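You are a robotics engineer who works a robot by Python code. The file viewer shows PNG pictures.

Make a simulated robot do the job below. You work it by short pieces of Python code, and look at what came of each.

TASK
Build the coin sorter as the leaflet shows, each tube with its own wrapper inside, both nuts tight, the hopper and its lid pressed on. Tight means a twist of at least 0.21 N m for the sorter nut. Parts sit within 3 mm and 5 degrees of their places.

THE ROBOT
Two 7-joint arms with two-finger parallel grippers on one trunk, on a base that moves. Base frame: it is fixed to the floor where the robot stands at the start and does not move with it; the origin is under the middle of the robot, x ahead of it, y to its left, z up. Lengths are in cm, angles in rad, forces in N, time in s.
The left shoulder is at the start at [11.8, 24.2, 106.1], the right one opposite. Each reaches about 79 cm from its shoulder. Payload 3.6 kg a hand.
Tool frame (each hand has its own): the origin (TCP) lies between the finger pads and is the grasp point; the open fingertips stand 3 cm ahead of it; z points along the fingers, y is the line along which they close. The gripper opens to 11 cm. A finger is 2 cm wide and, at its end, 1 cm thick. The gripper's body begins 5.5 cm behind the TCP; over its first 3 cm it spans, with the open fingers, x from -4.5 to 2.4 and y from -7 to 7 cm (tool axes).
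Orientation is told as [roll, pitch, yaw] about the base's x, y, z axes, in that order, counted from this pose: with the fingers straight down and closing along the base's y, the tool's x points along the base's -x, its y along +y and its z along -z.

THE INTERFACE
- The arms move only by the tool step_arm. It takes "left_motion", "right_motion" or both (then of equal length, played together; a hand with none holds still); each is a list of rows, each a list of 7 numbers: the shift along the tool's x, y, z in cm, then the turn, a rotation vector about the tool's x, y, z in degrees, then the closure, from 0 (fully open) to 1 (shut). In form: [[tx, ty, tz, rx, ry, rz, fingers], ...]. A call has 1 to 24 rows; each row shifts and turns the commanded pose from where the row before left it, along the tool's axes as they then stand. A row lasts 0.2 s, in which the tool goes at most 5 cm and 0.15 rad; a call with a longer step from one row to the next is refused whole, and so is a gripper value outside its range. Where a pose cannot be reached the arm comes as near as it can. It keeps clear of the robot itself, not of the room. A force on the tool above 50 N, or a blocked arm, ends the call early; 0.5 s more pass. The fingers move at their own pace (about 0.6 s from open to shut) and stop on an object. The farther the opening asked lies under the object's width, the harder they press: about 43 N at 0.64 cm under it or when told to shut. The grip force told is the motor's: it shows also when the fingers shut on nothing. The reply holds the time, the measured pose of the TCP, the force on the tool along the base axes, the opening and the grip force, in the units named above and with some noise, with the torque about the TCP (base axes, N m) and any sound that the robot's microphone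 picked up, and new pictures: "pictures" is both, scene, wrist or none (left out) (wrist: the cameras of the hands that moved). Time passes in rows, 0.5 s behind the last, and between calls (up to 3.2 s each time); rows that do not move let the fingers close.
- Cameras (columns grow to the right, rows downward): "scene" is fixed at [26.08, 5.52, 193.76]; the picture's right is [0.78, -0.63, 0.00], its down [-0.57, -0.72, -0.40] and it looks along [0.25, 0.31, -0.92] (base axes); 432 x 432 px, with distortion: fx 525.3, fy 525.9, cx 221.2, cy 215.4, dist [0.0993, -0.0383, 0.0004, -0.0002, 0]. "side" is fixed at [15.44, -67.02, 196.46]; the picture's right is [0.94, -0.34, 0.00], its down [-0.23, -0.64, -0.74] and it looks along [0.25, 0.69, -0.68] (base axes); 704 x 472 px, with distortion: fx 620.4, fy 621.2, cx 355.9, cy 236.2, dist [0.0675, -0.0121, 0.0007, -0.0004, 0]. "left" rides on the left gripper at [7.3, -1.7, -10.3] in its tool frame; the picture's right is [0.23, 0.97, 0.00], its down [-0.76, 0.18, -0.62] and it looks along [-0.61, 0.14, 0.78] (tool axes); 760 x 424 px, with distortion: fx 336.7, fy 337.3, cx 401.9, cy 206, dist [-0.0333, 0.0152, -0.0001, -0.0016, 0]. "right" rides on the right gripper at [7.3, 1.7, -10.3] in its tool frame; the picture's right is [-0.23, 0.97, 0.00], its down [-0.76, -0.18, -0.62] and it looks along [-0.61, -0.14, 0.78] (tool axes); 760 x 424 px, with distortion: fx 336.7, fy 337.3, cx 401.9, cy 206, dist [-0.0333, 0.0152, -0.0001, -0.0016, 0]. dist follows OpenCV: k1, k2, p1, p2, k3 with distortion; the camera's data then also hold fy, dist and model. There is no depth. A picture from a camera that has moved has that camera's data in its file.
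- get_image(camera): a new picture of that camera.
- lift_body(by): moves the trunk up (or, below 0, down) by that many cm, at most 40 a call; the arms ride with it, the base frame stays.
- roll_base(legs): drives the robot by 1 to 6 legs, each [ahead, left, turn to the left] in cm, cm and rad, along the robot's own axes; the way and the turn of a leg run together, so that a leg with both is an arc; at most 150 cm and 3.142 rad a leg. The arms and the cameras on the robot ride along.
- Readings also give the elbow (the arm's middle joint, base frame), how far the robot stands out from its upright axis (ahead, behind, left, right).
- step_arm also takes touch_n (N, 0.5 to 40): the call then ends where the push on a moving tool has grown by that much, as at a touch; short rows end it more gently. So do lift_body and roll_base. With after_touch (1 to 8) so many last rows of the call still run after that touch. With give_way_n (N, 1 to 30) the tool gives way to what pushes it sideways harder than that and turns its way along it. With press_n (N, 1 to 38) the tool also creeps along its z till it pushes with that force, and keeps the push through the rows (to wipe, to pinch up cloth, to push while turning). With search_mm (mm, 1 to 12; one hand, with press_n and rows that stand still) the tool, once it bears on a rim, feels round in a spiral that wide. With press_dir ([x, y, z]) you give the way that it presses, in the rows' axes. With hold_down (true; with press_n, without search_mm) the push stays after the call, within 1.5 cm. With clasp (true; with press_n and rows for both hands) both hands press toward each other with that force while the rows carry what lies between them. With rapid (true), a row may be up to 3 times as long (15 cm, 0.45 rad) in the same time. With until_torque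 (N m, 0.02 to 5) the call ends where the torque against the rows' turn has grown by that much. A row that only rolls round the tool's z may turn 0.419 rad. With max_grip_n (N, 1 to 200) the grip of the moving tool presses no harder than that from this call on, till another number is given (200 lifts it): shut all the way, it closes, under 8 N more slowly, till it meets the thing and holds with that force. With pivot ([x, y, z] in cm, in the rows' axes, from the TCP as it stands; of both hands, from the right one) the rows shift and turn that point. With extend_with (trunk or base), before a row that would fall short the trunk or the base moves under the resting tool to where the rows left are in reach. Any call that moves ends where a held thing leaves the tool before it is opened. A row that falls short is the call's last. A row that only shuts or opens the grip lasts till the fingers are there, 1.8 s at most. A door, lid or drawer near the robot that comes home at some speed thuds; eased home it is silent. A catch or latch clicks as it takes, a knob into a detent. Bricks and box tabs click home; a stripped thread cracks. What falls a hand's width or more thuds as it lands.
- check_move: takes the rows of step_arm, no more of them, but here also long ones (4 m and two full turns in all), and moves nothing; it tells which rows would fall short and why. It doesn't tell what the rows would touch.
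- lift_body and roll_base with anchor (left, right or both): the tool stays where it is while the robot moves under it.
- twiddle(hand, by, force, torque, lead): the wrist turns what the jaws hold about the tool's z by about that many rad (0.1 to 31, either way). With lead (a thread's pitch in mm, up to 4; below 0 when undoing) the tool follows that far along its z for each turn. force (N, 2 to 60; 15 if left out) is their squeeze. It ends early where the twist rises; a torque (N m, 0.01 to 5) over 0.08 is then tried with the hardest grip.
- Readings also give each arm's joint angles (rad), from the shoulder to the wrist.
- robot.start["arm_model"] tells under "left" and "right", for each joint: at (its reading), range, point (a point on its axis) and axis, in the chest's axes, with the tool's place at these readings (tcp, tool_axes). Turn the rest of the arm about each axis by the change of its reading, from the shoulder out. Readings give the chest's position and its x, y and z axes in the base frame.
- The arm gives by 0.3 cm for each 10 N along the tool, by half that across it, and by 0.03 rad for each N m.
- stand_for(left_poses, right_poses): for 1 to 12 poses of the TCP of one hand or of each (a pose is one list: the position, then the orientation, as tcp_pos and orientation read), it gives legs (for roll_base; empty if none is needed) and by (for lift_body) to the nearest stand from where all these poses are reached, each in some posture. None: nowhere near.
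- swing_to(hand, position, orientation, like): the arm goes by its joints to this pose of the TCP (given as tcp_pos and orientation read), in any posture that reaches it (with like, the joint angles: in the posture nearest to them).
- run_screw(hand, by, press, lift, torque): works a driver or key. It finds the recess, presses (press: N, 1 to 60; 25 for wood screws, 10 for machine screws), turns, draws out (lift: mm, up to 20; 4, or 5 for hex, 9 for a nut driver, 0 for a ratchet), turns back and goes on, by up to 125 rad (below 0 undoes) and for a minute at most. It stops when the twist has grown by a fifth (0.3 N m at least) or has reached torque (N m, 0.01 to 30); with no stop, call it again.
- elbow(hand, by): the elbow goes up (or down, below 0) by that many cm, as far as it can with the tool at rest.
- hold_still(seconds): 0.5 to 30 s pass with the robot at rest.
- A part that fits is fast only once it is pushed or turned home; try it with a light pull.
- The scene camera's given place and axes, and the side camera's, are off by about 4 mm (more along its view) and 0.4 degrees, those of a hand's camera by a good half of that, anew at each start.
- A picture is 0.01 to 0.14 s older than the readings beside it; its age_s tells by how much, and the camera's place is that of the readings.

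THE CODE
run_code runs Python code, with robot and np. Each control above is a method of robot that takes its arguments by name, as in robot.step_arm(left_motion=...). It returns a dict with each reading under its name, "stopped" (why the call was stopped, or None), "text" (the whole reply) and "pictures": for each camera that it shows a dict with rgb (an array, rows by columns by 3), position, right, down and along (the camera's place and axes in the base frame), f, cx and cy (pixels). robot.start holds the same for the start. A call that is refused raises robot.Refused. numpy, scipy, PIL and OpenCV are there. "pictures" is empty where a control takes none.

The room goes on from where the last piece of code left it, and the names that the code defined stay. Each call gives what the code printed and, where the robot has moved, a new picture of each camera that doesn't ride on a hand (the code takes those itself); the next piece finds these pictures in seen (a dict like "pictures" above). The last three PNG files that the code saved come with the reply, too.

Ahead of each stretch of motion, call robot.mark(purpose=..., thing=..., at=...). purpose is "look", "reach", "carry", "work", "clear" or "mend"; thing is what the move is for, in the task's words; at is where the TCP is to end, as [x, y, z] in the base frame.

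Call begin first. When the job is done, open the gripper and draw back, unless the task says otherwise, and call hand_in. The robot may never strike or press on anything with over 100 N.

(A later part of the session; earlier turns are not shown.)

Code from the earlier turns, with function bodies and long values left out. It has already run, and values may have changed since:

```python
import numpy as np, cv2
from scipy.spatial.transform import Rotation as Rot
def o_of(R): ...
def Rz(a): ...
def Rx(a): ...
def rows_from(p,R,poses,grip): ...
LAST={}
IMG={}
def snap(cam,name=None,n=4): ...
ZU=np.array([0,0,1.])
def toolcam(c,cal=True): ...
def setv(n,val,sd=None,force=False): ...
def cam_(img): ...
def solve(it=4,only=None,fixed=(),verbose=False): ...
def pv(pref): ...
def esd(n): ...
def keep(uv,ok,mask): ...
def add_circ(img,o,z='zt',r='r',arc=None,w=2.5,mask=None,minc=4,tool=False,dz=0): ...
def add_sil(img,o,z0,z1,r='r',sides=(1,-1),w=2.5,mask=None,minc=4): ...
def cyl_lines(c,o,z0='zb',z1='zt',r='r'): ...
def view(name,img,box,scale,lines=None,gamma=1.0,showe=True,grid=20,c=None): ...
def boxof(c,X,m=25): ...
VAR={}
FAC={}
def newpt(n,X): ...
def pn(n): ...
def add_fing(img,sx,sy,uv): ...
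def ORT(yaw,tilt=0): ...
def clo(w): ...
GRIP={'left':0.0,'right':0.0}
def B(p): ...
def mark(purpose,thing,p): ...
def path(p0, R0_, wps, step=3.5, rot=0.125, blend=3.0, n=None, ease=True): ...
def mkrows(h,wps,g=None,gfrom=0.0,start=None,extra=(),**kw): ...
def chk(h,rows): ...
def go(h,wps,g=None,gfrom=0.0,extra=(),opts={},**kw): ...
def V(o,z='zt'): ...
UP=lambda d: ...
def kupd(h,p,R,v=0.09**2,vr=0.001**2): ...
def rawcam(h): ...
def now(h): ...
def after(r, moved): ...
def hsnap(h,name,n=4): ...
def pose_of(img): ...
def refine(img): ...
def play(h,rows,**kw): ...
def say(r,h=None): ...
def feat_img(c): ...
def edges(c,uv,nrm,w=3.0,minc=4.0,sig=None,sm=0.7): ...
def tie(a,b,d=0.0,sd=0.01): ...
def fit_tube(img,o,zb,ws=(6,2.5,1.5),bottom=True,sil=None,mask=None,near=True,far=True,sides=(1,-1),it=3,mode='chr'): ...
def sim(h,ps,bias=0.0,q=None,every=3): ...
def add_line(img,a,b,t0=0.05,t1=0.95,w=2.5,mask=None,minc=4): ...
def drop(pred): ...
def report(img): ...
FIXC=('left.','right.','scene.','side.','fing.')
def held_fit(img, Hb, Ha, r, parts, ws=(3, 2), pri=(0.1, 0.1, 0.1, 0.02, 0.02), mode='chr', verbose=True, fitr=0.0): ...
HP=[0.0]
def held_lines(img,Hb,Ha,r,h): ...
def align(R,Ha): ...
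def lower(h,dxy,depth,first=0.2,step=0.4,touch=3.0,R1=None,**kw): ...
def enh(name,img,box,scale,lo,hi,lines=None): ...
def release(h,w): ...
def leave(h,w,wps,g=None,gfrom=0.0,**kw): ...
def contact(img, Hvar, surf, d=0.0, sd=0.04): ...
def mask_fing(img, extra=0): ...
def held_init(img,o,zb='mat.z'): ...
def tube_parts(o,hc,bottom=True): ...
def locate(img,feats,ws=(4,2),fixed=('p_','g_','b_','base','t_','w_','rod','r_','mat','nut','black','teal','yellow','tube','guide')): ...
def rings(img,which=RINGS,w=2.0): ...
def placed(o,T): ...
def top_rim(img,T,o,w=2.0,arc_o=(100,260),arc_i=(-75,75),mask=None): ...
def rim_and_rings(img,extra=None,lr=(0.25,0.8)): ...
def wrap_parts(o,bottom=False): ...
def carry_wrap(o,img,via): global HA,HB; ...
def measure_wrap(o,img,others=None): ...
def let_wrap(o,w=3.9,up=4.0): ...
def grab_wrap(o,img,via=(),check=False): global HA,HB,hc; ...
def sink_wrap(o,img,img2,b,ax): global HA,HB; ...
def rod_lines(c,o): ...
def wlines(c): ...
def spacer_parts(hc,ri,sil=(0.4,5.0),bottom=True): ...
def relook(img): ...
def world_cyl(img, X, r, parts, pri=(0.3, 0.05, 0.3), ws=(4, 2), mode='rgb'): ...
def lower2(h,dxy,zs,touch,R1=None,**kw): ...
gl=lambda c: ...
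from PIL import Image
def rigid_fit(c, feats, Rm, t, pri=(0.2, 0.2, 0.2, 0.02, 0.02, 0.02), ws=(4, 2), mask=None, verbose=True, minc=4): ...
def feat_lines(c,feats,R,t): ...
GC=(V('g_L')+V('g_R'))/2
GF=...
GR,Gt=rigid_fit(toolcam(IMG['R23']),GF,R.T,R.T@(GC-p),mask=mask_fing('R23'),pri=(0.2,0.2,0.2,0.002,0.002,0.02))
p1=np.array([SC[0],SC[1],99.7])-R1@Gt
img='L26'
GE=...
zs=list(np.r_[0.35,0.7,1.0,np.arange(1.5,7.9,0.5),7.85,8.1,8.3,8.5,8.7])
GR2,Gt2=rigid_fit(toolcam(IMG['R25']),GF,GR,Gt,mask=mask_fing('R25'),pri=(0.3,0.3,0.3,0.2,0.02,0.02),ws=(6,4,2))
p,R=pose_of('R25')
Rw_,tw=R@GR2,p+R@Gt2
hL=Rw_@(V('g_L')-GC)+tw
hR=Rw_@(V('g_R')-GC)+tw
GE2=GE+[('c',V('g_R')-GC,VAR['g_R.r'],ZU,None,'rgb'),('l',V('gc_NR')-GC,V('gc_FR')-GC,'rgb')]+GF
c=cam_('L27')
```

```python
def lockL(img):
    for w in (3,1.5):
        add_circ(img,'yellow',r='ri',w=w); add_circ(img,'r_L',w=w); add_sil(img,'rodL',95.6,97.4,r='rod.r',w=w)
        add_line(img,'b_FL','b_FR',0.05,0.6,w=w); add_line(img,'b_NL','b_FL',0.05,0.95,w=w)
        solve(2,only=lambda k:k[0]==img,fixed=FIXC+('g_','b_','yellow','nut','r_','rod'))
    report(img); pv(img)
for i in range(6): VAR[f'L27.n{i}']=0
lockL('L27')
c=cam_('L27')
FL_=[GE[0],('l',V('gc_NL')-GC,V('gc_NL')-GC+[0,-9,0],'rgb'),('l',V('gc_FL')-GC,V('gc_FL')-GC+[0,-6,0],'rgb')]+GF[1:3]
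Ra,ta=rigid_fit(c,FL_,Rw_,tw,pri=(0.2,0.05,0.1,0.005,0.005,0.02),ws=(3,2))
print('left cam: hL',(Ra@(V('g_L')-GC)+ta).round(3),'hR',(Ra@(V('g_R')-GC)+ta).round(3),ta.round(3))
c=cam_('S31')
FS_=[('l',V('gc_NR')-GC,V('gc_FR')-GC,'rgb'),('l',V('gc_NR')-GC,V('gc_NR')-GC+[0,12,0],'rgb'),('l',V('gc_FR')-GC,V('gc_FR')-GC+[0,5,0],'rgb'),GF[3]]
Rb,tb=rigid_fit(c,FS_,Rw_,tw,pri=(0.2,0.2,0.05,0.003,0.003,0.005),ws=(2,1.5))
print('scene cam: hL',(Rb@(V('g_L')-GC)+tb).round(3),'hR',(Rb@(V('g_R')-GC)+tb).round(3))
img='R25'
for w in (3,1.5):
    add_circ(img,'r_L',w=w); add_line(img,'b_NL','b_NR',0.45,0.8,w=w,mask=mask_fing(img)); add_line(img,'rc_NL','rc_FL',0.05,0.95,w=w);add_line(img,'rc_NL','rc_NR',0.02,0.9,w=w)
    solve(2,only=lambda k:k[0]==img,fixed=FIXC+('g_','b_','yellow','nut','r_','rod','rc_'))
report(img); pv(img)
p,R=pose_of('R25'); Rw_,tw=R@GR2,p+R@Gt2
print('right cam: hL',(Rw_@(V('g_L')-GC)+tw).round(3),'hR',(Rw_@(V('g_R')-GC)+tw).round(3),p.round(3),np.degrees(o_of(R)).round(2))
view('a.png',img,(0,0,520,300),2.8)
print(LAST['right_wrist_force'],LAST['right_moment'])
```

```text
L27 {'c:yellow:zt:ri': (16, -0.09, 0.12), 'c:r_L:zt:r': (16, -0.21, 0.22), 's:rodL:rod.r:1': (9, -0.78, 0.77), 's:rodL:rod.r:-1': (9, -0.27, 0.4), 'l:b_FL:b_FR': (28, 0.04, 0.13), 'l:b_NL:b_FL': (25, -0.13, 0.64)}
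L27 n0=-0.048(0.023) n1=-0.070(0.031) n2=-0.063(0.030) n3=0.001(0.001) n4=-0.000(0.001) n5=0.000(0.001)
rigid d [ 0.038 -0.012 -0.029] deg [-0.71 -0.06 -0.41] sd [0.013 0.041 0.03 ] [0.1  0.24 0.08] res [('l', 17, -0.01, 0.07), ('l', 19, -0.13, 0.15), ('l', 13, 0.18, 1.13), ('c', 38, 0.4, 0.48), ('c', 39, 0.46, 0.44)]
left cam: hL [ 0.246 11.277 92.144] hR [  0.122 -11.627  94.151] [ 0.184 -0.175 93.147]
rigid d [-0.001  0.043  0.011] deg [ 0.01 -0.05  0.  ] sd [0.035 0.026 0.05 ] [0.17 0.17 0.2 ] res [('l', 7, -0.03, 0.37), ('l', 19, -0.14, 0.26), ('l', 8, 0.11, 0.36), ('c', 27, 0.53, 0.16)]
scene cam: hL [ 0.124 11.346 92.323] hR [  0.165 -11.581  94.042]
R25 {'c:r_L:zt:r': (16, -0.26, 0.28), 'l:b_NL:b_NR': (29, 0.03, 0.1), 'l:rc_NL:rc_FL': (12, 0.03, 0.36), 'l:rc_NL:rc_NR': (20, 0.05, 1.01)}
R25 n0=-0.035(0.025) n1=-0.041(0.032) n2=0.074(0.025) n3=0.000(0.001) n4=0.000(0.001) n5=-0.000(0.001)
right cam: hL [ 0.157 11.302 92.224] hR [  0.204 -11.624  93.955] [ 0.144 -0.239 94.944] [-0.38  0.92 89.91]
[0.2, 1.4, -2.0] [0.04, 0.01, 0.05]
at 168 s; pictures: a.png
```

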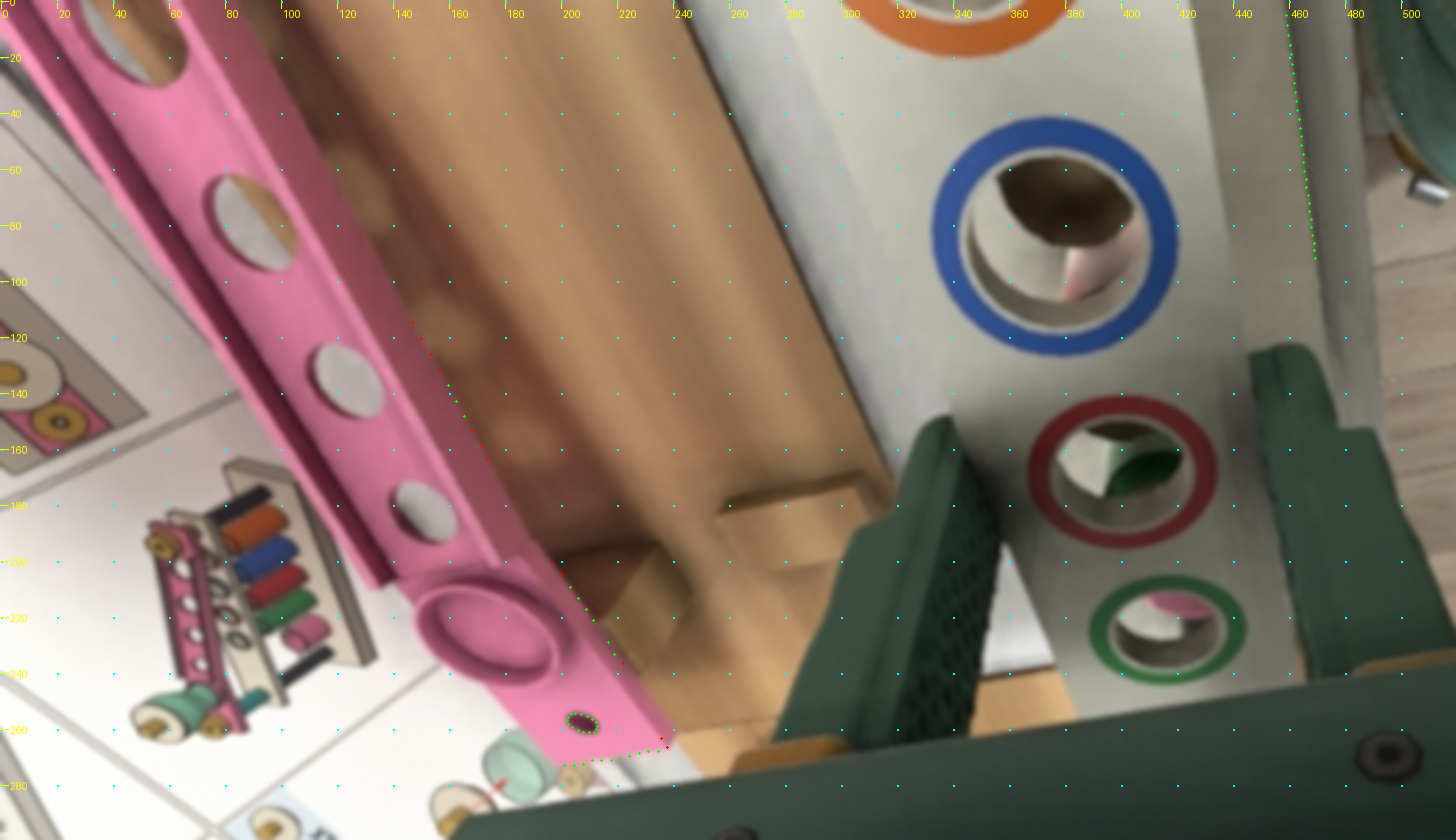

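```python
refine('R25'); p,R=now('right'); C=p+R@Gt2
mark('mend','guide plate',p+[0,0,-1.9])
ps=[]
for f,dz in [(0.25,0.15),(0.5,0.3),(0.75,0.45),(1,0.6),(1,0.9),(1,1.2),(1,1.5),(1,1.7),(1,1.9),(1,2.1),(1,2.3)]:
    Q=Rz(np.radians(0.2*min(1,2*f)))@Rx(np.radians(4.6*f))
    ps.append((C+Q@(p-C)+[0.03,-0.02*f,-dz],Q@R))
rows=rows_from(p,R,ps,1.0); print(np.round(rows[0],2),np.round(rows[3],2))
r=play('right',rows,touch_n=5.0,max_grip_n=45)
hsnap('right','R26'); hsnap('left','L28'); snap('scene','S32',8)
GR2,Gt2=rigid_fit(toolcam(IMG['R26']),GF,GR2,Gt2,mask=mask_fing('R26'),pri=(0.3,0.3,0.3,0.2,0.02,0.02),ws=(6,4,2))
p,R=pose_of('R26'); Rw_,tw=R@GR2,p+R@Gt2
print('right cam: hL',(Rw_@(V('g_L')-GC)+tw).round(3),'hR',(Rw_@(V('g_R')-GC)+tw).round(3),np.degrees(Rot.from_matrix(Rw_).as_rotvec()))
c=cam_('L28'); view('c.png','L28',(320,100,430,250),8,lines=feat_lines(c,GE2,Rw_,tw)+rod_lines(c,'rodL'),showe=False)
```

```text
refine [ 0.035  0.001 -0.086]
[ 0.04 -0.03  0.15 -0.   -1.15 -0.09  1.  ] [ 0.05  0.    0.15 -0.   -1.15  0.01  1.  ]
   + stopped in row 3 (right hand) the force on the tool changed by as much as was asked; the commanded pose now lies on the row's line, as far along as the tool got
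   STOPPED stopped in row 3 (right hand): the force on the tool changed by as much as was asked; the commanded pose now lies on the row's line, as far along as the tool got
right t 169.0 T [ 0.17 -0.2  95.05] rpy [-0.23 -0.16 89.95] F [-0.3, 2.2, -1.6] M [0.07, 0.02, 0.01] w 4.3 g 42.1 elb [  5. -29. 112.] q [2.03, 0.22, -1.45, 2.06, -2.0, 1.99, 2.78] inn [-0.01  0.05 -0.08]
rigid d [-0.     0.004 -0.004] deg [-0.21  0.05 -0.  ] sd [0.004 0.006 0.011] [0.13 0.36 0.04] res [('c', 64, -0.12, 0.19), ('c', 90, 0.02, 0.25), ('c', 90, 0.29, 0.36), ('c', 23, -0.18, 0.27), ('l', 15, -0.03, 0.15), ('l', 9, 0.3, 0.25)]
right cam: hL [ 0.169 11.391 92.504] hR [  0.235 -11.559  93.89 ] [-3.45485148  0.45883338  0.13876009]
at 169 s; pictures: scene, side, c.png
```

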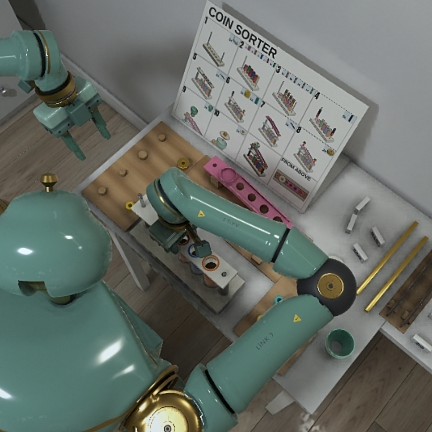

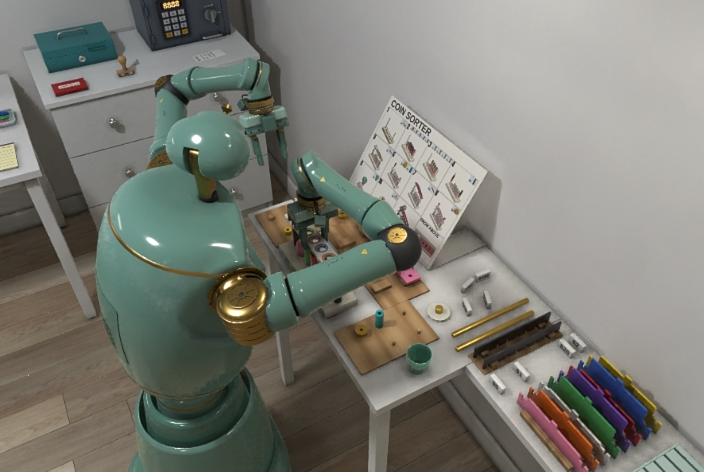

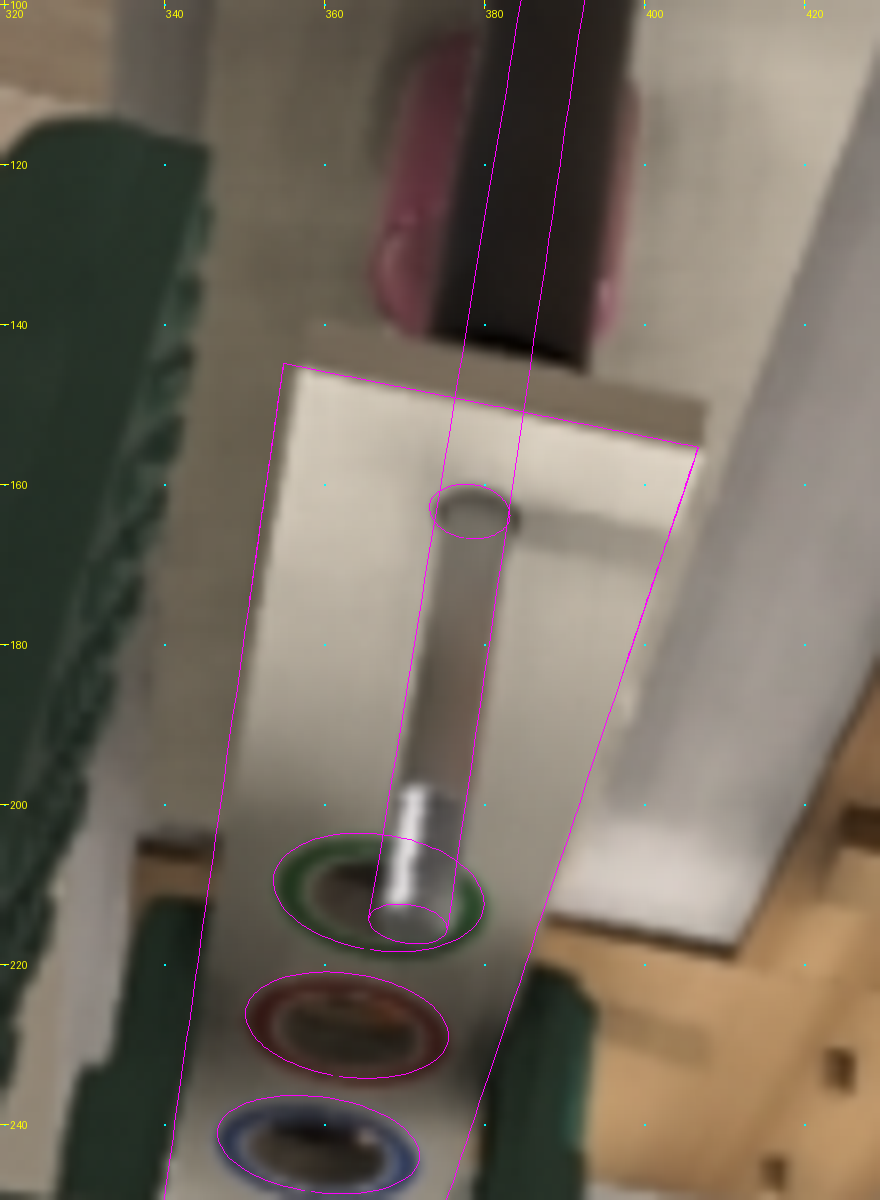

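```python
p,R=now('right'); C=p+R@(Gt2+GR2@(V('g_R')-GC+[0,0,-0.4]))
print(C)
ps=[]
for f in (0.2,0.45,0.75,1):
    Q=Rx(np.radians(3.9*f))
    ps.append((C+Q@(p-C)+[0,0.0,0],Q@R))
print(ps[-1][0])
mark('mend','guide plate',ps[-1][0])
rows=rows_from(p,R,ps,1.0)+[[0,0,0,0,0,0,1.0]]*2
r=play('right',rows,touch_n=9.0)
def gstate(rn,ln):
    global GR2,Gt2
    hsnap('right',rn); hsnap('left',ln)
    GR2,Gt2=rigid_fit(toolcam(IMG[rn]),GF,GR2,Gt2,mask=mask_fing(rn),pri=(0.3,0.3,0.3,0.2,0.02,0.02),ws=(6,4,2))
    p,R=pose_of(rn); Rw_,tw=R@GR2,p+R@Gt2
    print('right cam: hL',(Rw_@(V('g_L')-GC)+tw).round(3),'hR',(Rw_@(V('g_R')-GC)+tw).round(3),np.degrees(Rot.from_matrix(Rw_).as_rotvec()).round(2))
    for i in range(6): VAR[f'{ln}.n{i}']=0
    lockL(ln); c=cam_(ln)
    Ra,ta=rigid_fit(c,FL_,Rw_,tw,pri=(0.2,0.05,0.1,0.01,0.005,0.02),ws=(3,2))
    print('left cam: hL',(Ra@(V('g_L')-GC)+ta).round(3),'hR',(Ra@(V('g_R')-GC)+ta).round(3),np.degrees(Rot.from_matrix(Ra).as_rotvec()).round(2))
    view('c.png',ln,(320,100,430,250),8,lines=feat_lines(c,GE2,Ra,ta)+rod_lines(c,'rodL'),showe=False)
gstate('R27','L29')
```

```text
[  0.23138113 -11.5830983   93.49043123]
[ 0.17037288 -0.33271468 95.82400402]
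   + left_mean force [-0.25, -0.13, 0.2]
   + right_mean force [0.06, 0.21, -0.78]
right t 170.3 T [ 0.19 -0.39 95.73] rpy [-3.000e-02 -3.740e+00  8.996e+01] F [0.2, 0.5, -0.9] M [-0.01, 0.0, 0.0] w 4.3 g 41.7 elb [  5. -30. 111.] q [2.01, 0.26, -1.41, 2.09, -2.0, 1.96, 2.78] inn [ 0.04 -0.1  -0.16]
rigid d [ 0.002  0.002 -0.003] deg [ 0.02 -0.26 -0.03] sd [0.004 0.006 0.011] [0.13 0.37 0.04] res [('c', 64, -0.12, 0.2), ('c', 90, 0.02, 0.25), ('c', 90, 0.27, 0.36), ('c', 23, -0.11, 0.23), ('l', 17, 0.03, 0.2), ('l', 9, 0.33, 0.14)]
right cam: hL [ 0.19  11.345 93.918] hR [  0.25  -11.647  93.855] [0.16 0.39 0.14]
L29 {'c:yellow:zt:ri': (16, -0.1, 0.13), 'c:r_L:zt:r': (16, -0.22, 0.23), 's:rodL:rod.r:1': (9, -1.26, 1.07), 's:rodL:rod.r:-1': (9, -0.27, 0.28), 'l:b_FL:b_FR': (28, 0.02, 0.37), 'l:b_NL:b_FL': (27, -0.09, 0.65)}
L29 n0=-0.034(0.023) n1=-0.060(0.031) n2=-0.043(0.030) n3=0.001(0.001) n4=-0.001(0.001) n5=-0.000(0.001)
rigid d [-0.008 -0.084 -0.011] deg [-0.73  0.04 -0.36] sd [0.013 0.041 0.025] [0.09 0.23 0.08] res [('l', 17, 0.05, 0.07), ('l', 18, -0.24, 0.1), ('l', 11, 0.25, 0.19), ('c', 39, 0.45, 0.89), ('c', 39, 0.5, 0.29)]
left cam: hL [ 0.253 11.261 93.76 ] hR [  0.172 -11.73   93.99 ] [-0.57  0.42 -0.21]
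at 170 s; pictures: scene, side, c.png
```

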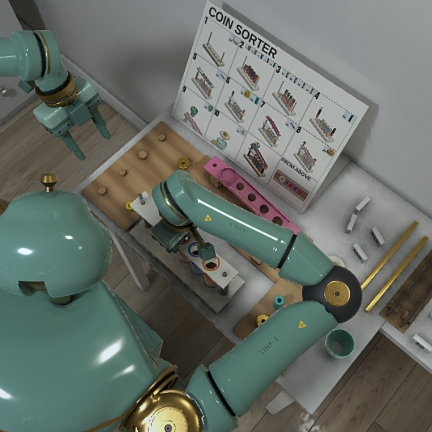

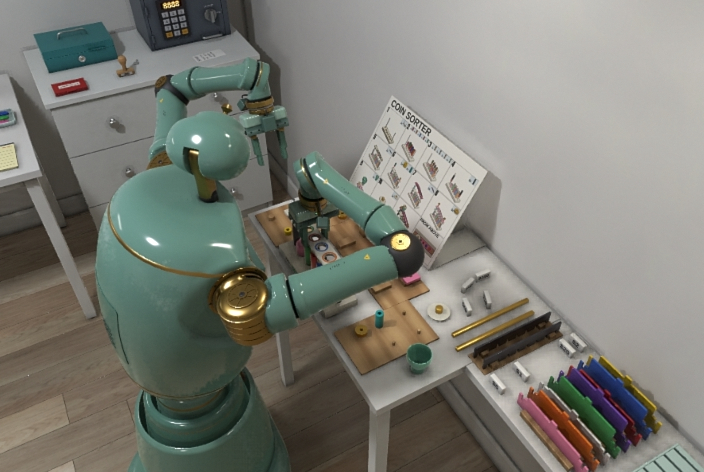

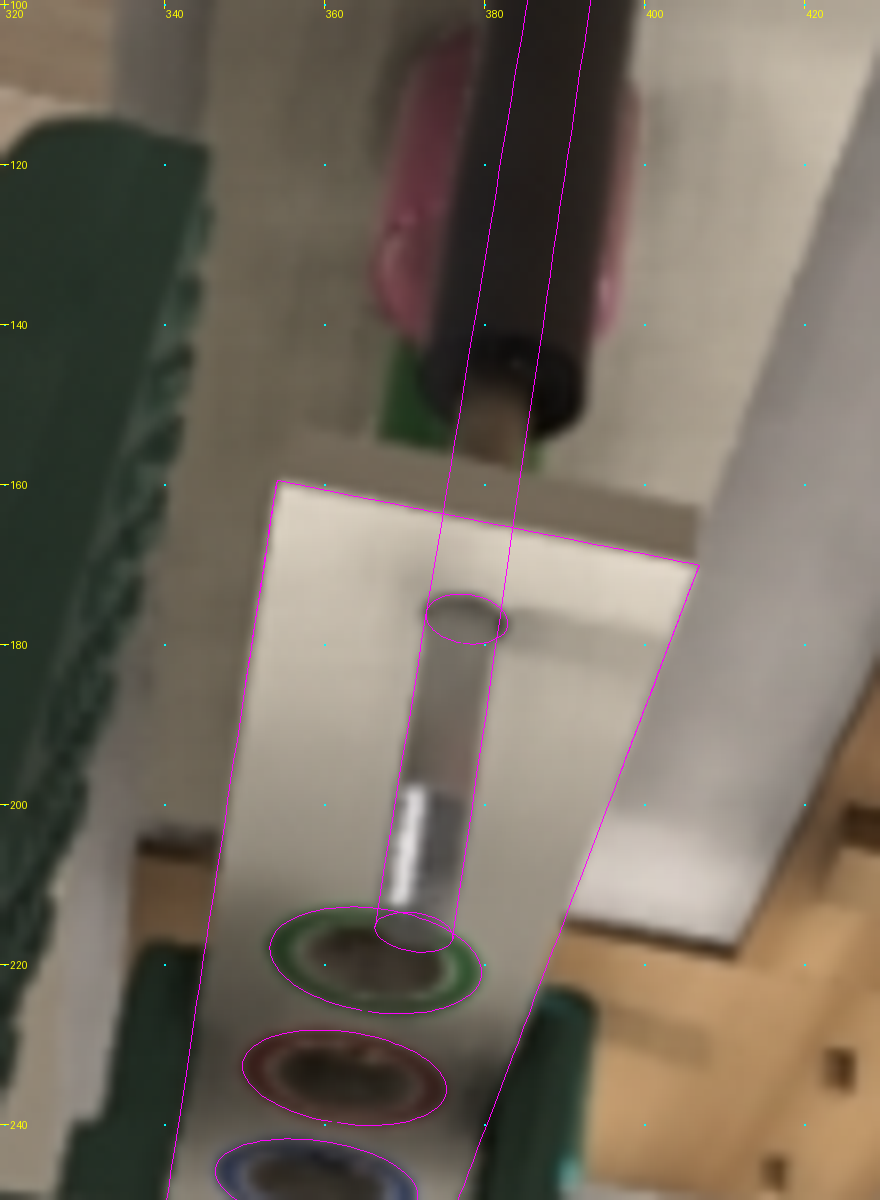

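```python
p,R=now('right')
mark('carry','guide plate',p-UP(2.62))
r=lower2('right',(0,0.0),[0.25,0.6,1.0,1.4,1.8,2.1,2.35,2.55,2.7,2.85,3.0],4.5,R1=Rx(np.radians(0.2))@R)
gstate('R28','L30')
```

```text
+ stopped in row 11 (right hand) the force on the tool changed by as much as was asked; the commanded pose now lies on the row's line, as far along as the tool got
   STOPPED stopped in row 11 (right hand): the force on the tool changed by as much as was asked; the commanded pose now lies on the row's line, as far along as the tool got
right t 173.2 T [ 0.21 -0.38 93.12] rpy [-0.3  -4.46 90.1 ] F [-0.3, 0.0, -0.5] M [-0.01, -0.02, -0.02] w 4.3 g 41.8 elb [  6. -30. 109.] q [1.95, 0.26, -1.45, 2.12, -2.05, 1.92, 2.82] inn [ 0.04 -0.1  -0.16]
went [ 0.02  0.01 -2.61]
rigid d [-0.001 -0.002  0.002] deg [0.   0.1  0.03] sd [0.004 0.006 0.012] [0.14 0.37 0.05] res [('c', 64, -0.11, 0.21), ('c', 90, 0.04, 0.24), ('c', 90, 0.25, 0.37), ('c', 23, -0.16, 0.27), ('l', 19, 0.02, 0.19), ('l', 10, 0.31, 0.23)]
right cam: hL [ 0.185 11.374 91.456] hR [  0.305 -11.615  91.104] [0.88 0.22 0.29]
L30 {'c:yellow:zt:ri': (16, -0.06, 0.12), 'c:r_L:zt:r': (16, -0.17, 0.2), 's:rodL:rod.r:1': (9, -0.5, 0.55), 's:rodL:rod.r:-1': (8, -0.1, 0.64), 'l:b_FL:b_FR': (28, 0.14, 0.15), 'l:b_NL:b_FL': (27, -0.13, 0.76)}
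L30 n0=-0.087(0.023) n1=-0.064(0.031) n2=-0.055(0.030) n3=0.001(0.001) n4=-0.000(0.001) n5=0.001(0.001)
rigid d [-0.031 -0.081  0.042] deg [-0.87 -0.08 -0.4 ] sd [0.013 0.041 0.028] [0.1  0.24 0.08] res [('l', 17, 0.05, 0.09), ('l', 17, -0.27, 0.08), ('l', 11, 0.21, 0.2), ('c', 31, 0.53, 0.83), ('c', 38, 0.49, 0.44)]
left cam: hL [ 0.234 11.294 91.322] hR [  0.195 -11.698  91.32 ] [ 0.01  0.14 -0.11]
at 173 s; pictures: scene, side, c.png
```

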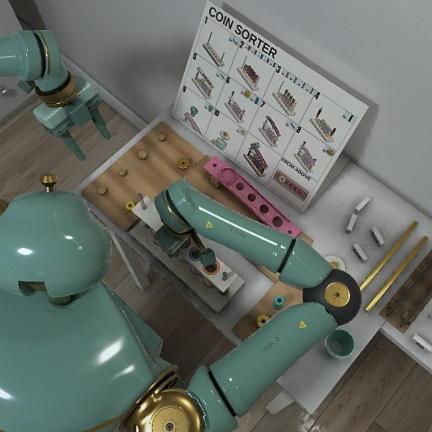

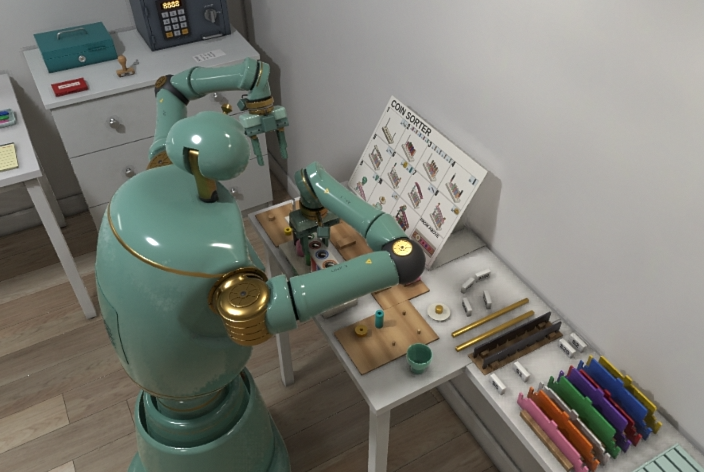

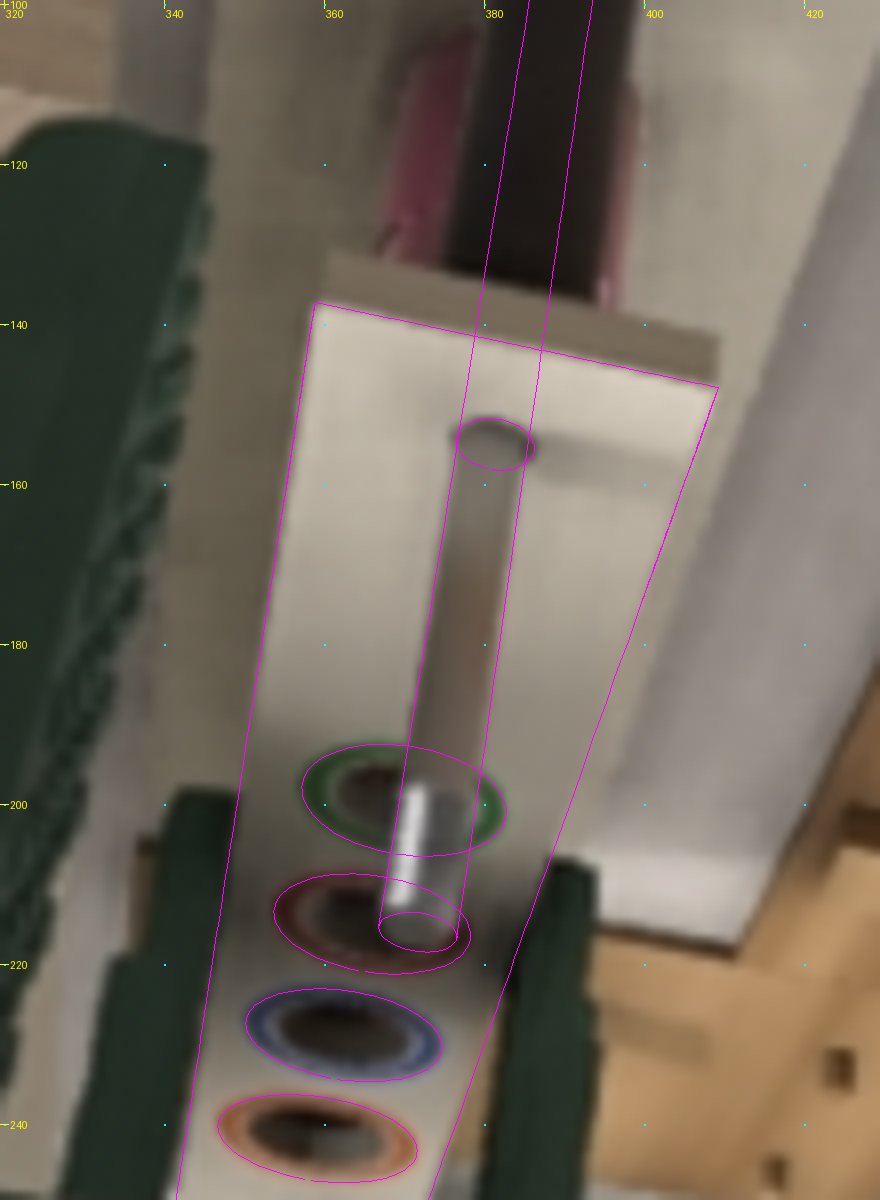

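```python
src='''
def play2(rl,rr,**kw):
    n=max(len(rl),len(rr)); assert n<=24,n
    pad=lambda rows:rows+[[0,0,0,0,0,0,rows[-1][6]]]*(n-len(rows))
    rl,rr=pad(rl),pad(rr)
    t=robot.check_move(left_motion=rl,right_motion=rr)['text']
    if kw.pop('dry',False): print(t); return
    assert 'short' not in t,t
    r=robot.step_arm(left_motion=rl,right_motion=rr,**kw); GRIP['left']=rl[-1][6]; GRIP['right']=rr[-1][6]
    after(r,{'left':rl,'right':rr}); say(r); return r
def leave_rows(h,w,wps,g=None,gfrom=0.0,**kw):
    pre=release(h,w); old=GRIP[h]; GRIP[h]=clo(w)
    rows,ps=mkrows(h,wps,g,gfrom,**kw); GRIP[h]=old
    return pre+rows,ps
'''
open('lib11.py','w').write(src); exec(src)
RY=ORT(-90,15); pY=V('yellow',81.3)-2.65*RY[:,2]; print(pY,RY[:,2])
p,R=now('right')
rr,psr=leave_rows('right',6.0,[(p+[0,0,4.0],R),(np.array([1.0,-5.0,100.3]),ORT(90)),(np.array([5.9,-28,98.0]),ORT(90))],g=clo(4.5),gfrom=0.6)
rl,psl=mkrows('left',[(pY+[0,1.5,10],RY),(pY+UP(3.0),RY)],g=clo(4.0),n=len(rr),step=2.5)
print(len(rr),len(rl)); print(np.round([q[0] for q in psr],1)); print(np.round([q[0] for q in psl],1))
play2(rl,rr,dry=True)
pT=V('rodR',91.3+0.78)-2.65*RY[:,2]
rows,ps=mkrows('left',[(pY,RY),(pY+UP(8),RY),(pY+[0,0,19],RY),(pT+UP(9),RY),(pT,RY)],step=4.5); print(len(rows)); sim('left',ps)
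```

```text
[ 0.48082659 18.80970822 83.85970344] [ 5.74693726e-17 -2.58819045e-01 -9.65925826e-01]
13 13
[[  0.2  -0.4  94.2]
 [  0.3  -0.8  96.9]
 [  0.6  -2.9  98.9]
 [  1.1  -5.7 100.1]
 [  1.8  -8.7  99.9]
 [  2.4 -11.8  99.6]
 [  3.1 -14.9  99.3]
 [  3.8 -18.   99. ]
 [  4.4 -21.1  98.7]
 [  5.1 -24.1  98.4]
 [  5.7 -27.   98.1]
 [  5.9 -28.   98. ]]
[[  0.7  24.7 103.7]
 [  0.6  24.1 102.3]
 [  0.6  23.4 100.8]
 [  0.6  22.8  99.4]
 [  0.6  22.1  97.9]
 [  0.5  21.5  96.5]
 [  0.5  20.8  95. ]
 [  0.5  20.3  93.5]
 [  0.5  19.9  91.9]
 [  0.5  19.6  90.4]
 [  0.5  19.2  88.8]
 [  0.5  18.9  87.4]
 [  0.5  18.8  86.9]]
every row is in reach
20
0 [  0.7  24.5 102.8] [ 2.25  1.31 -1.44  2.28  2.8  -1.93  0.14] 0.0 elb [-15.  53. 111.] wr [  1.  31. 121.]
3 [ 0.6 20.9 90.8] [ 1.96  1.25 -1.56  2.46  2.26 -1.6   0.11] 0.0 elb [-12.  52. 107.] wr [  1.  26. 109.]
6 [ 0.5 18.8 89.4] [ 1.94  1.15 -1.6   2.47  2.17 -1.58  0.22] 0.0 elb [ -9.  51. 107.] wr [  0.  24. 108.]
9 [  0.5  18.6 102. ] [ 2.29  1.08 -1.49  2.33  2.7  -1.82  0.32] 0.0 elb [ -9.  50. 114.] wr [  0.  24. 120.]
12 [  0.4   6.7 103.2] [ 2.32  0.65 -1.48  2.22  2.58 -1.64  0.53] 0.0 elb [ -1.  40. 118.] wr [  0.  12. 122.]
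15 [  0.3  -6.1 103.5] [ 2.34  0.22 -1.5   1.94  2.49 -1.55  0.63] 0.0 elb [  3.  28. 121.] wr [  0.  -1. 122.]
18 [  0.2 -11.   96.1] [ 2.21  0.05 -1.6   1.89  2.25 -1.42  0.67] 0.0 elb [  5.  22. 117.] wr [  0.  -6. 114.]
19 [  0.2 -11.   94.6] [ 2.19  0.05 -1.62  1.9   2.2  -1.39  0.67] 0.0 elb [  5.  22. 116.] wr [  0.  -6. 113.]
at 173 s; pictures: scene, side
```

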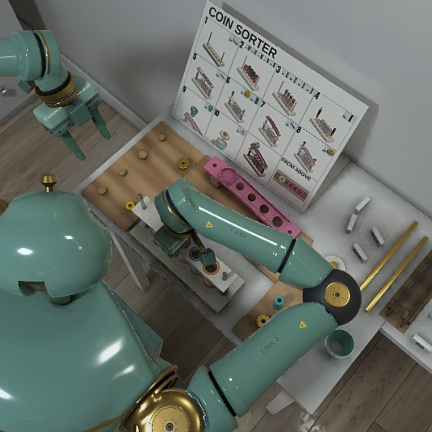

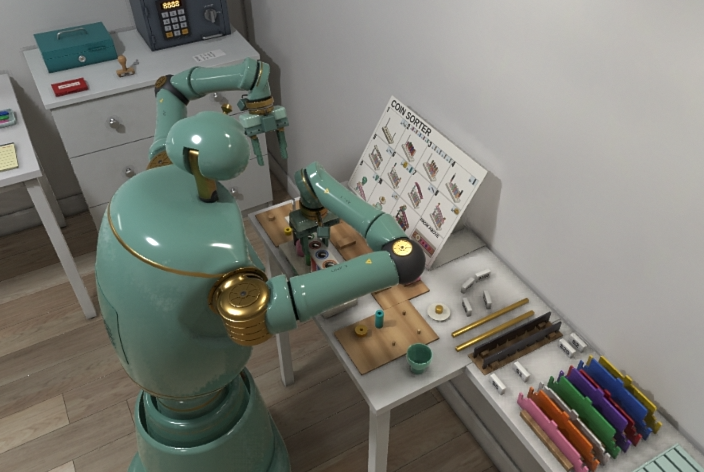

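```python
p,R=now('right'); pw=np.array([5.9,-28,98.0])
mark('clear','guide plate',pw)
r=leave('right',6.0,[(p+[0,0,4.0],R),(np.array([1.0,-5.0,100.3]),ORT(90)),(pw,ORT(90))],g=clo(4.5),gfrom=0.6)
hsnap('right','R29')
mark('reach','yellow spacer',pY)
r=go('left',[(pY+[0,1.5,10],RY),(pY+UP(2.5),RY)],g=clo(4.0),step=3.0)
hsnap('left','L31')
Image.fromarray(np.uint8(np.clip(np.vstack([IMG['R29']['rgb'],IMG['L31']['rgb']]),0,255))).resize((1330,1484),Image.LANCZOS).save('a.png')
```

```text
12 rows -> [  5.9 -28.   98. ]
right t 176.6 T [  5.86 -28.06  98.07] rpy [-4.000e-02  4.500e-01  8.998e+01] F [0.4, 0.1, -0.8] M [0.0, 0.11, -0.03] w 4.51 g 0.1 elb [-10. -51. 111.] q [2.21, 1.12, -1.58, 2.18, -2.02, 2.16, 1.9] inn [-0.04 -0.07  0.08]
8 rows -> [ 0.48 18.81 86.36]
left t 178.6 T [ 0.38 18.85 86.38] rpy [ 5.000e-02 -1.504e+01 -8.987e+01] F [0.8, -0.2, 0.7] M [0.0, 0.0, 0.0] w 3.94 g 0.1 elb [ -9.  51. 106.] q [1.86, 1.16, -1.62, 2.48, 2.05, -1.53, 0.2] inn [-0.14  0.06  0.02]
at 179 s; pictures: scene, side, a.png
```

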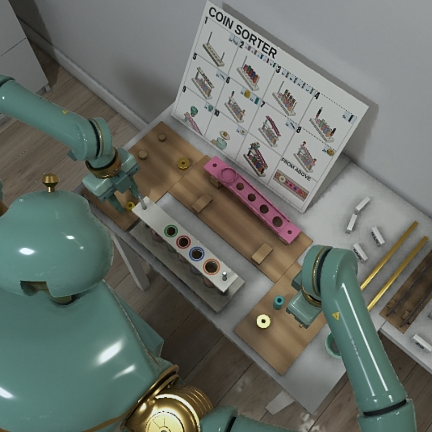

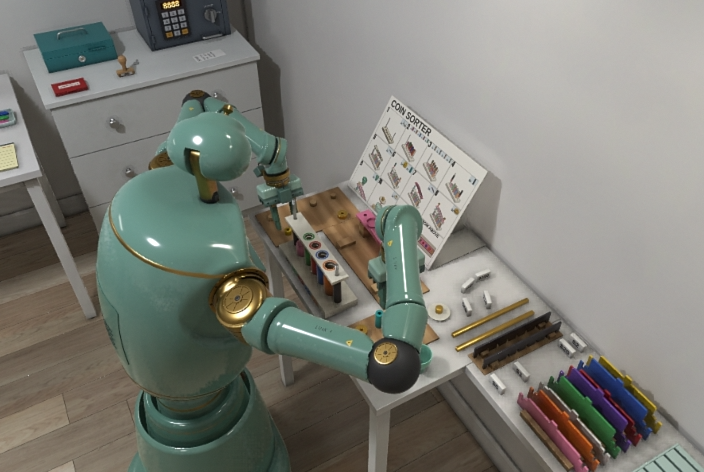

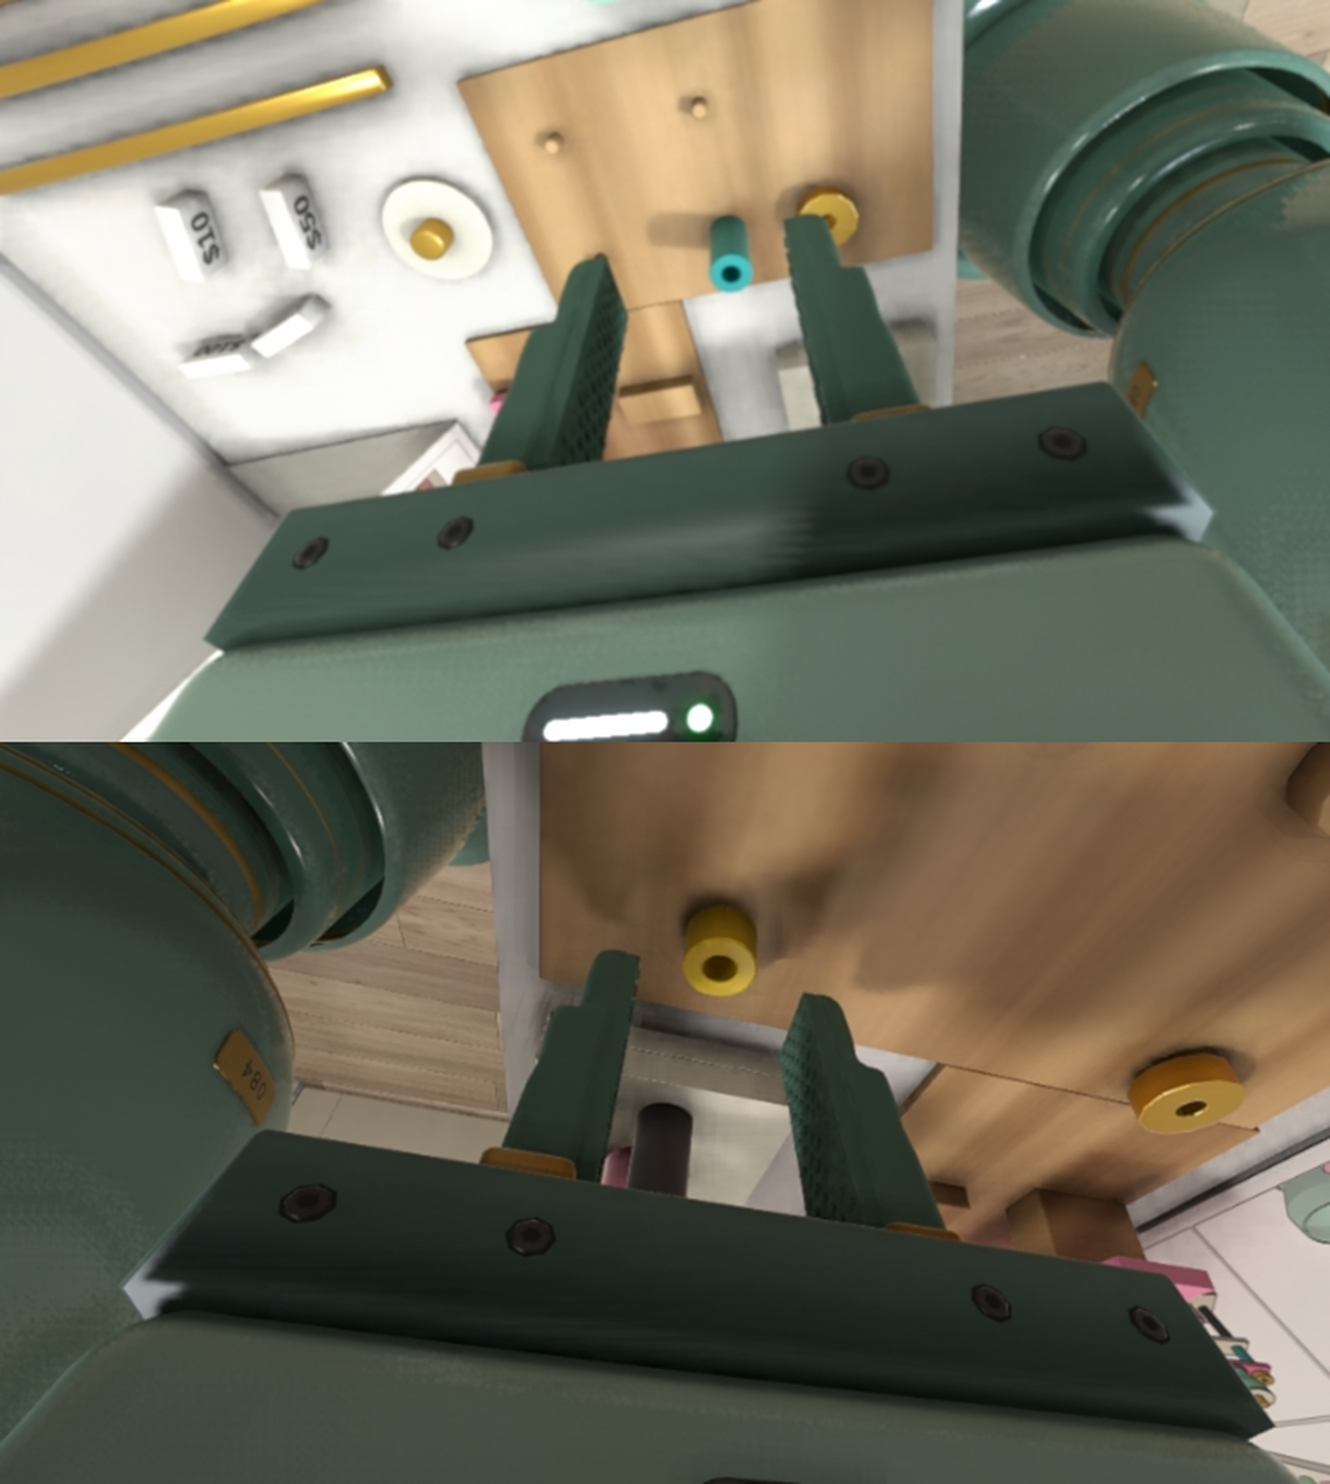

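```python
img='L31'
setv('nut1.r',1.5); setv('nut1.ri',VAR['nut2.ri']); setv('yellow.zb',80.52); setv('nut1.zb',80.52)
for w in (4,2):
    add_circ(img,'yellow',r='ri',w=w); add_circ(img,'yellow',arc=(100,260),w=w); add_sil(img,'yellow',80.7,81.7,w=w)
    add_circ(img,'nut1',r='ri',w=w); add_line(img,'b_NL','b_FL',0.3,0.7,w=w,mask=mask_fing(img))
    solve(3,only=lambda k:k[0]==img,fixed=FIXC+('g_','b_','yellow','nut','r_','rod'))
report(img); pv(img); pv('yellow'); pv('nut1'); pv('nut2'); pv('teal')
c=cam_(img)
view('a.png',img,(370,70,450,160),12,lines=cyl_lines(c,'yellow'))
view('b.png',img,(630,160,730,240),12,lines=cyl_lines(c,'nut1'))
print(pose_of(img)[0],now('left')[0])
```

```text
L31 {'c:yellow:zt:ri': (29, 0.19, 0.26), 'c:yellow:zt:r': (29, -0.28, 0.57), 's:yellow:r:1': (6, -0.62, 0.77), 's:yellow:r:-1': (6, -0.42, 0.83), 'c:nut1:zt:ri': (16, 0.4, 0.7), 'l:b_NL:b_FL': (18, -0.18, 0.58)}
L31 n0=0.038(0.015) n1=-0.043(0.017) n2=-0.013(0.020) n3=0.001(0.001) n4=-0.001(0.001) n5=-0.001(0.001)
yellow u=0.481(0.019) v=18.124(0.021) zt=81.887(0.052) r=1.004(0.009) ri=0.448(0.003) zb=80.520(9.000)
nut1 u=16.851(0.033) v=16.845(0.031) zt=81.958(0.067) r=1.500(9.000) ri=0.350(9.000) zb=80.520(9.000)
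nut2 u=0.984(0.024) v=-22.165(0.036) zt=81.948(0.075) r=1.469(0.011) ri=0.350(9.000)
teal u=5.891(0.025) v=-22.009(0.032) zt=84.814(0.079) r=0.979(0.005) ri=0.441(0.004)
[ 0.39799688 18.89725332 86.34207662] [ 0.37942121 18.85126235 86.37549275]
at 179 s; pictures: a.png, b.png
```

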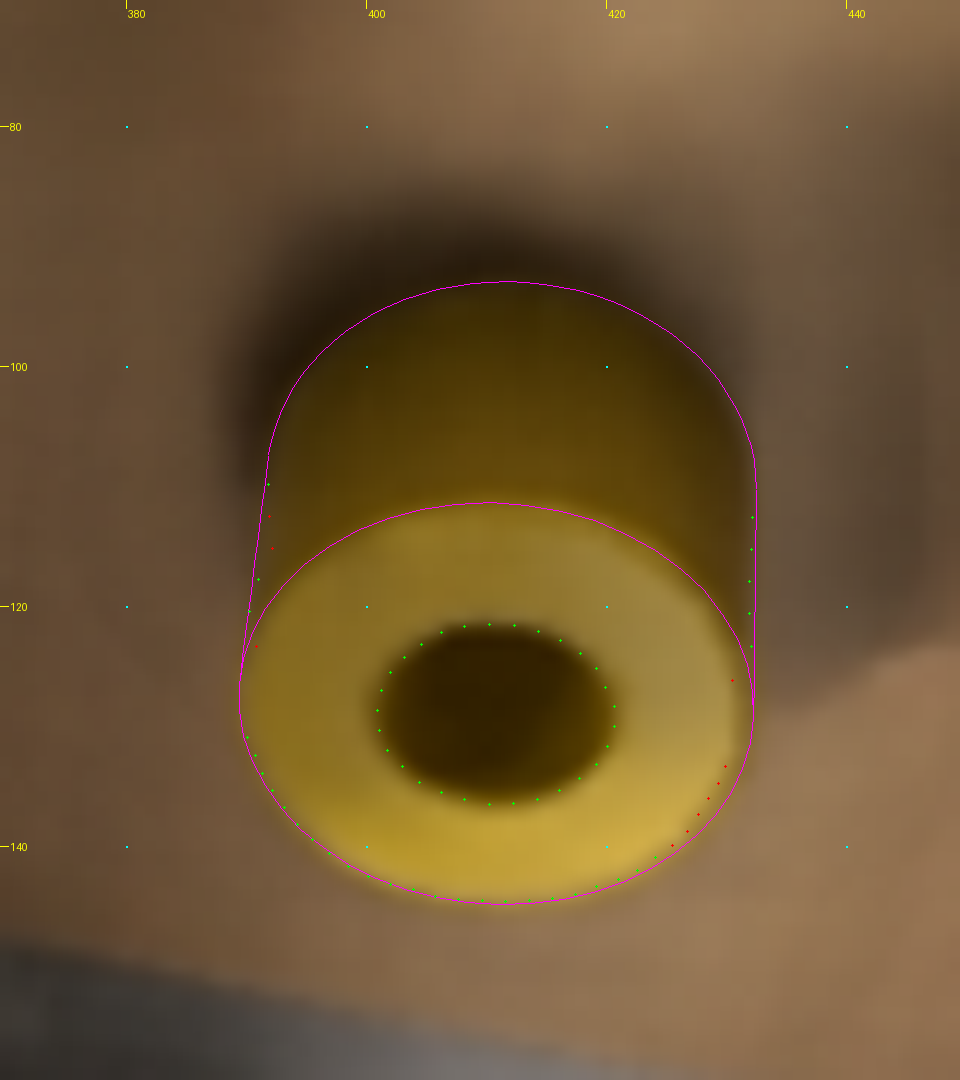

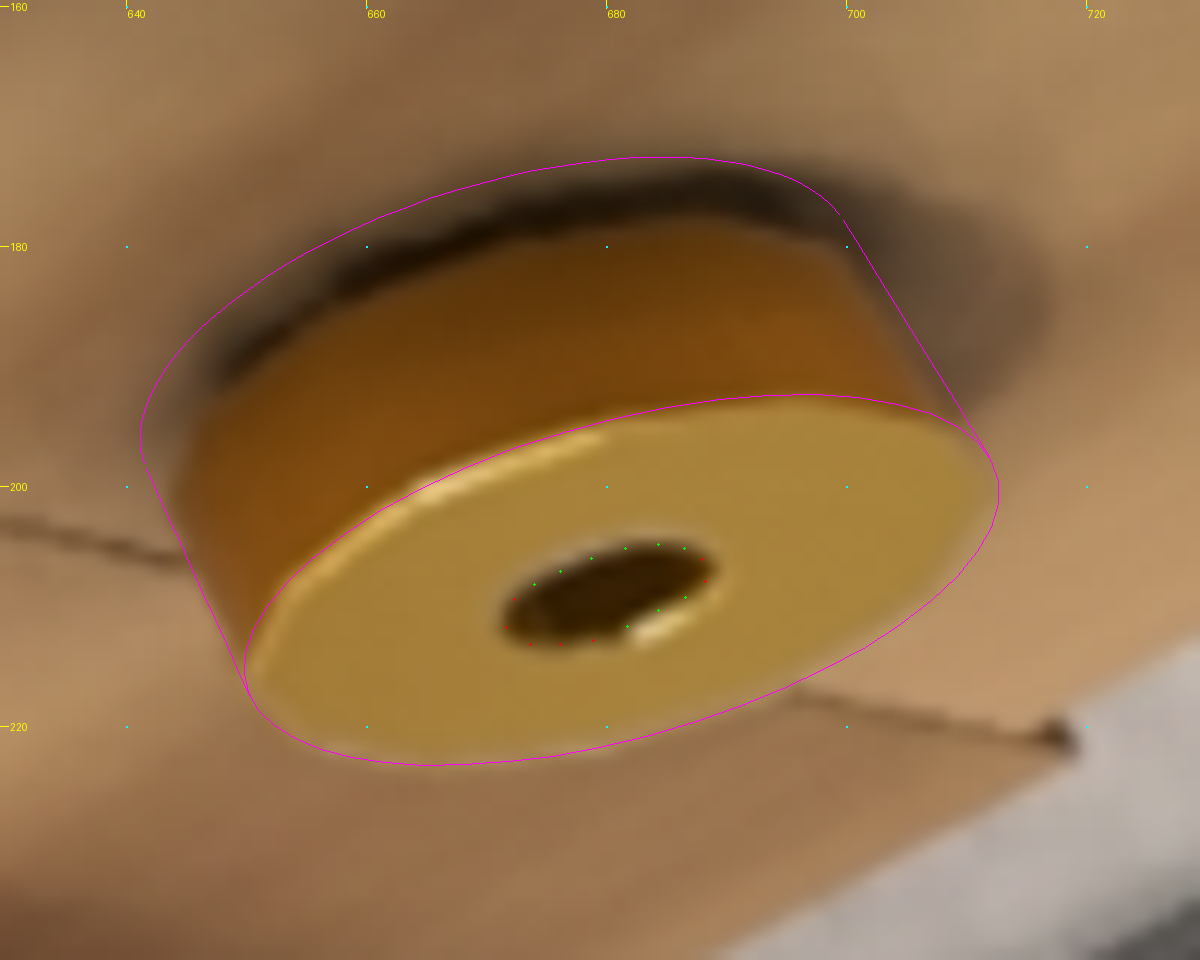

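```python
refine('L31')
r=go('left',[(pY,RY)],extra=[GRIP['left'],1.0],opts=dict(max_grip_n=14),step=1.5)
hsnap('left','L32')
img='L32'
HB,HA,hc=held_init(img,'yellow'); HP[0]=hc/2
YP=[('circ',hc,None,VAR['yellow.ri']),('circ',hc,(100,260)),('circ',0.0,(-60,60))]
HB,HA=held_fit(img,HB,HA,VAR['yellow.r'],YP,pri=(0.1,0.1,0.03,0.01,0.01),mode='rgb')
view('a.png',img,(360,110,460,220),10,lines=held_lines(img,HB,HA,VAR['yellow.r'],hc),c=toolcam(IMG[img]),showe=False)
print(HB,HA,hc)
```

```text
refine [ 0.019  0.046 -0.033]
6 rows -> [ 0.48 18.81 83.86]
   + left_mean force [0.23, -0.06, 0.05]
   + right_mean force [0.04, -0.04, 0.01]
left t 181.4 T [ 0.47 18.8  83.87] rpy [-3.000e-02 -1.487e+01 -9.029e+01] F [-0.2, -0.2, 1.2] M [-0.02, -0.01, 0.0] w 1.87 g 12.0 elb [ -9.  51. 104.] q [1.78, 1.14, -1.65, 2.47, 1.94, -1.49, 0.18] inn [-0.03 -0.02  0.03]
held: d [ 0.058 -0.018 -0.025] tilt deg [0.59 0.44] r 1.005 res [('circ', 0.05, 0.4), ('circ', -0.01, 0.46), ('circ', 0.17, 0.23)]
[ 2.62278063e-01 -2.82222974e-03  3.38559371e+00] [-0.26660444  0.00710419 -0.96377985] 1.3633431143065167
at 181 s; pictures: scene, side, a.png
```

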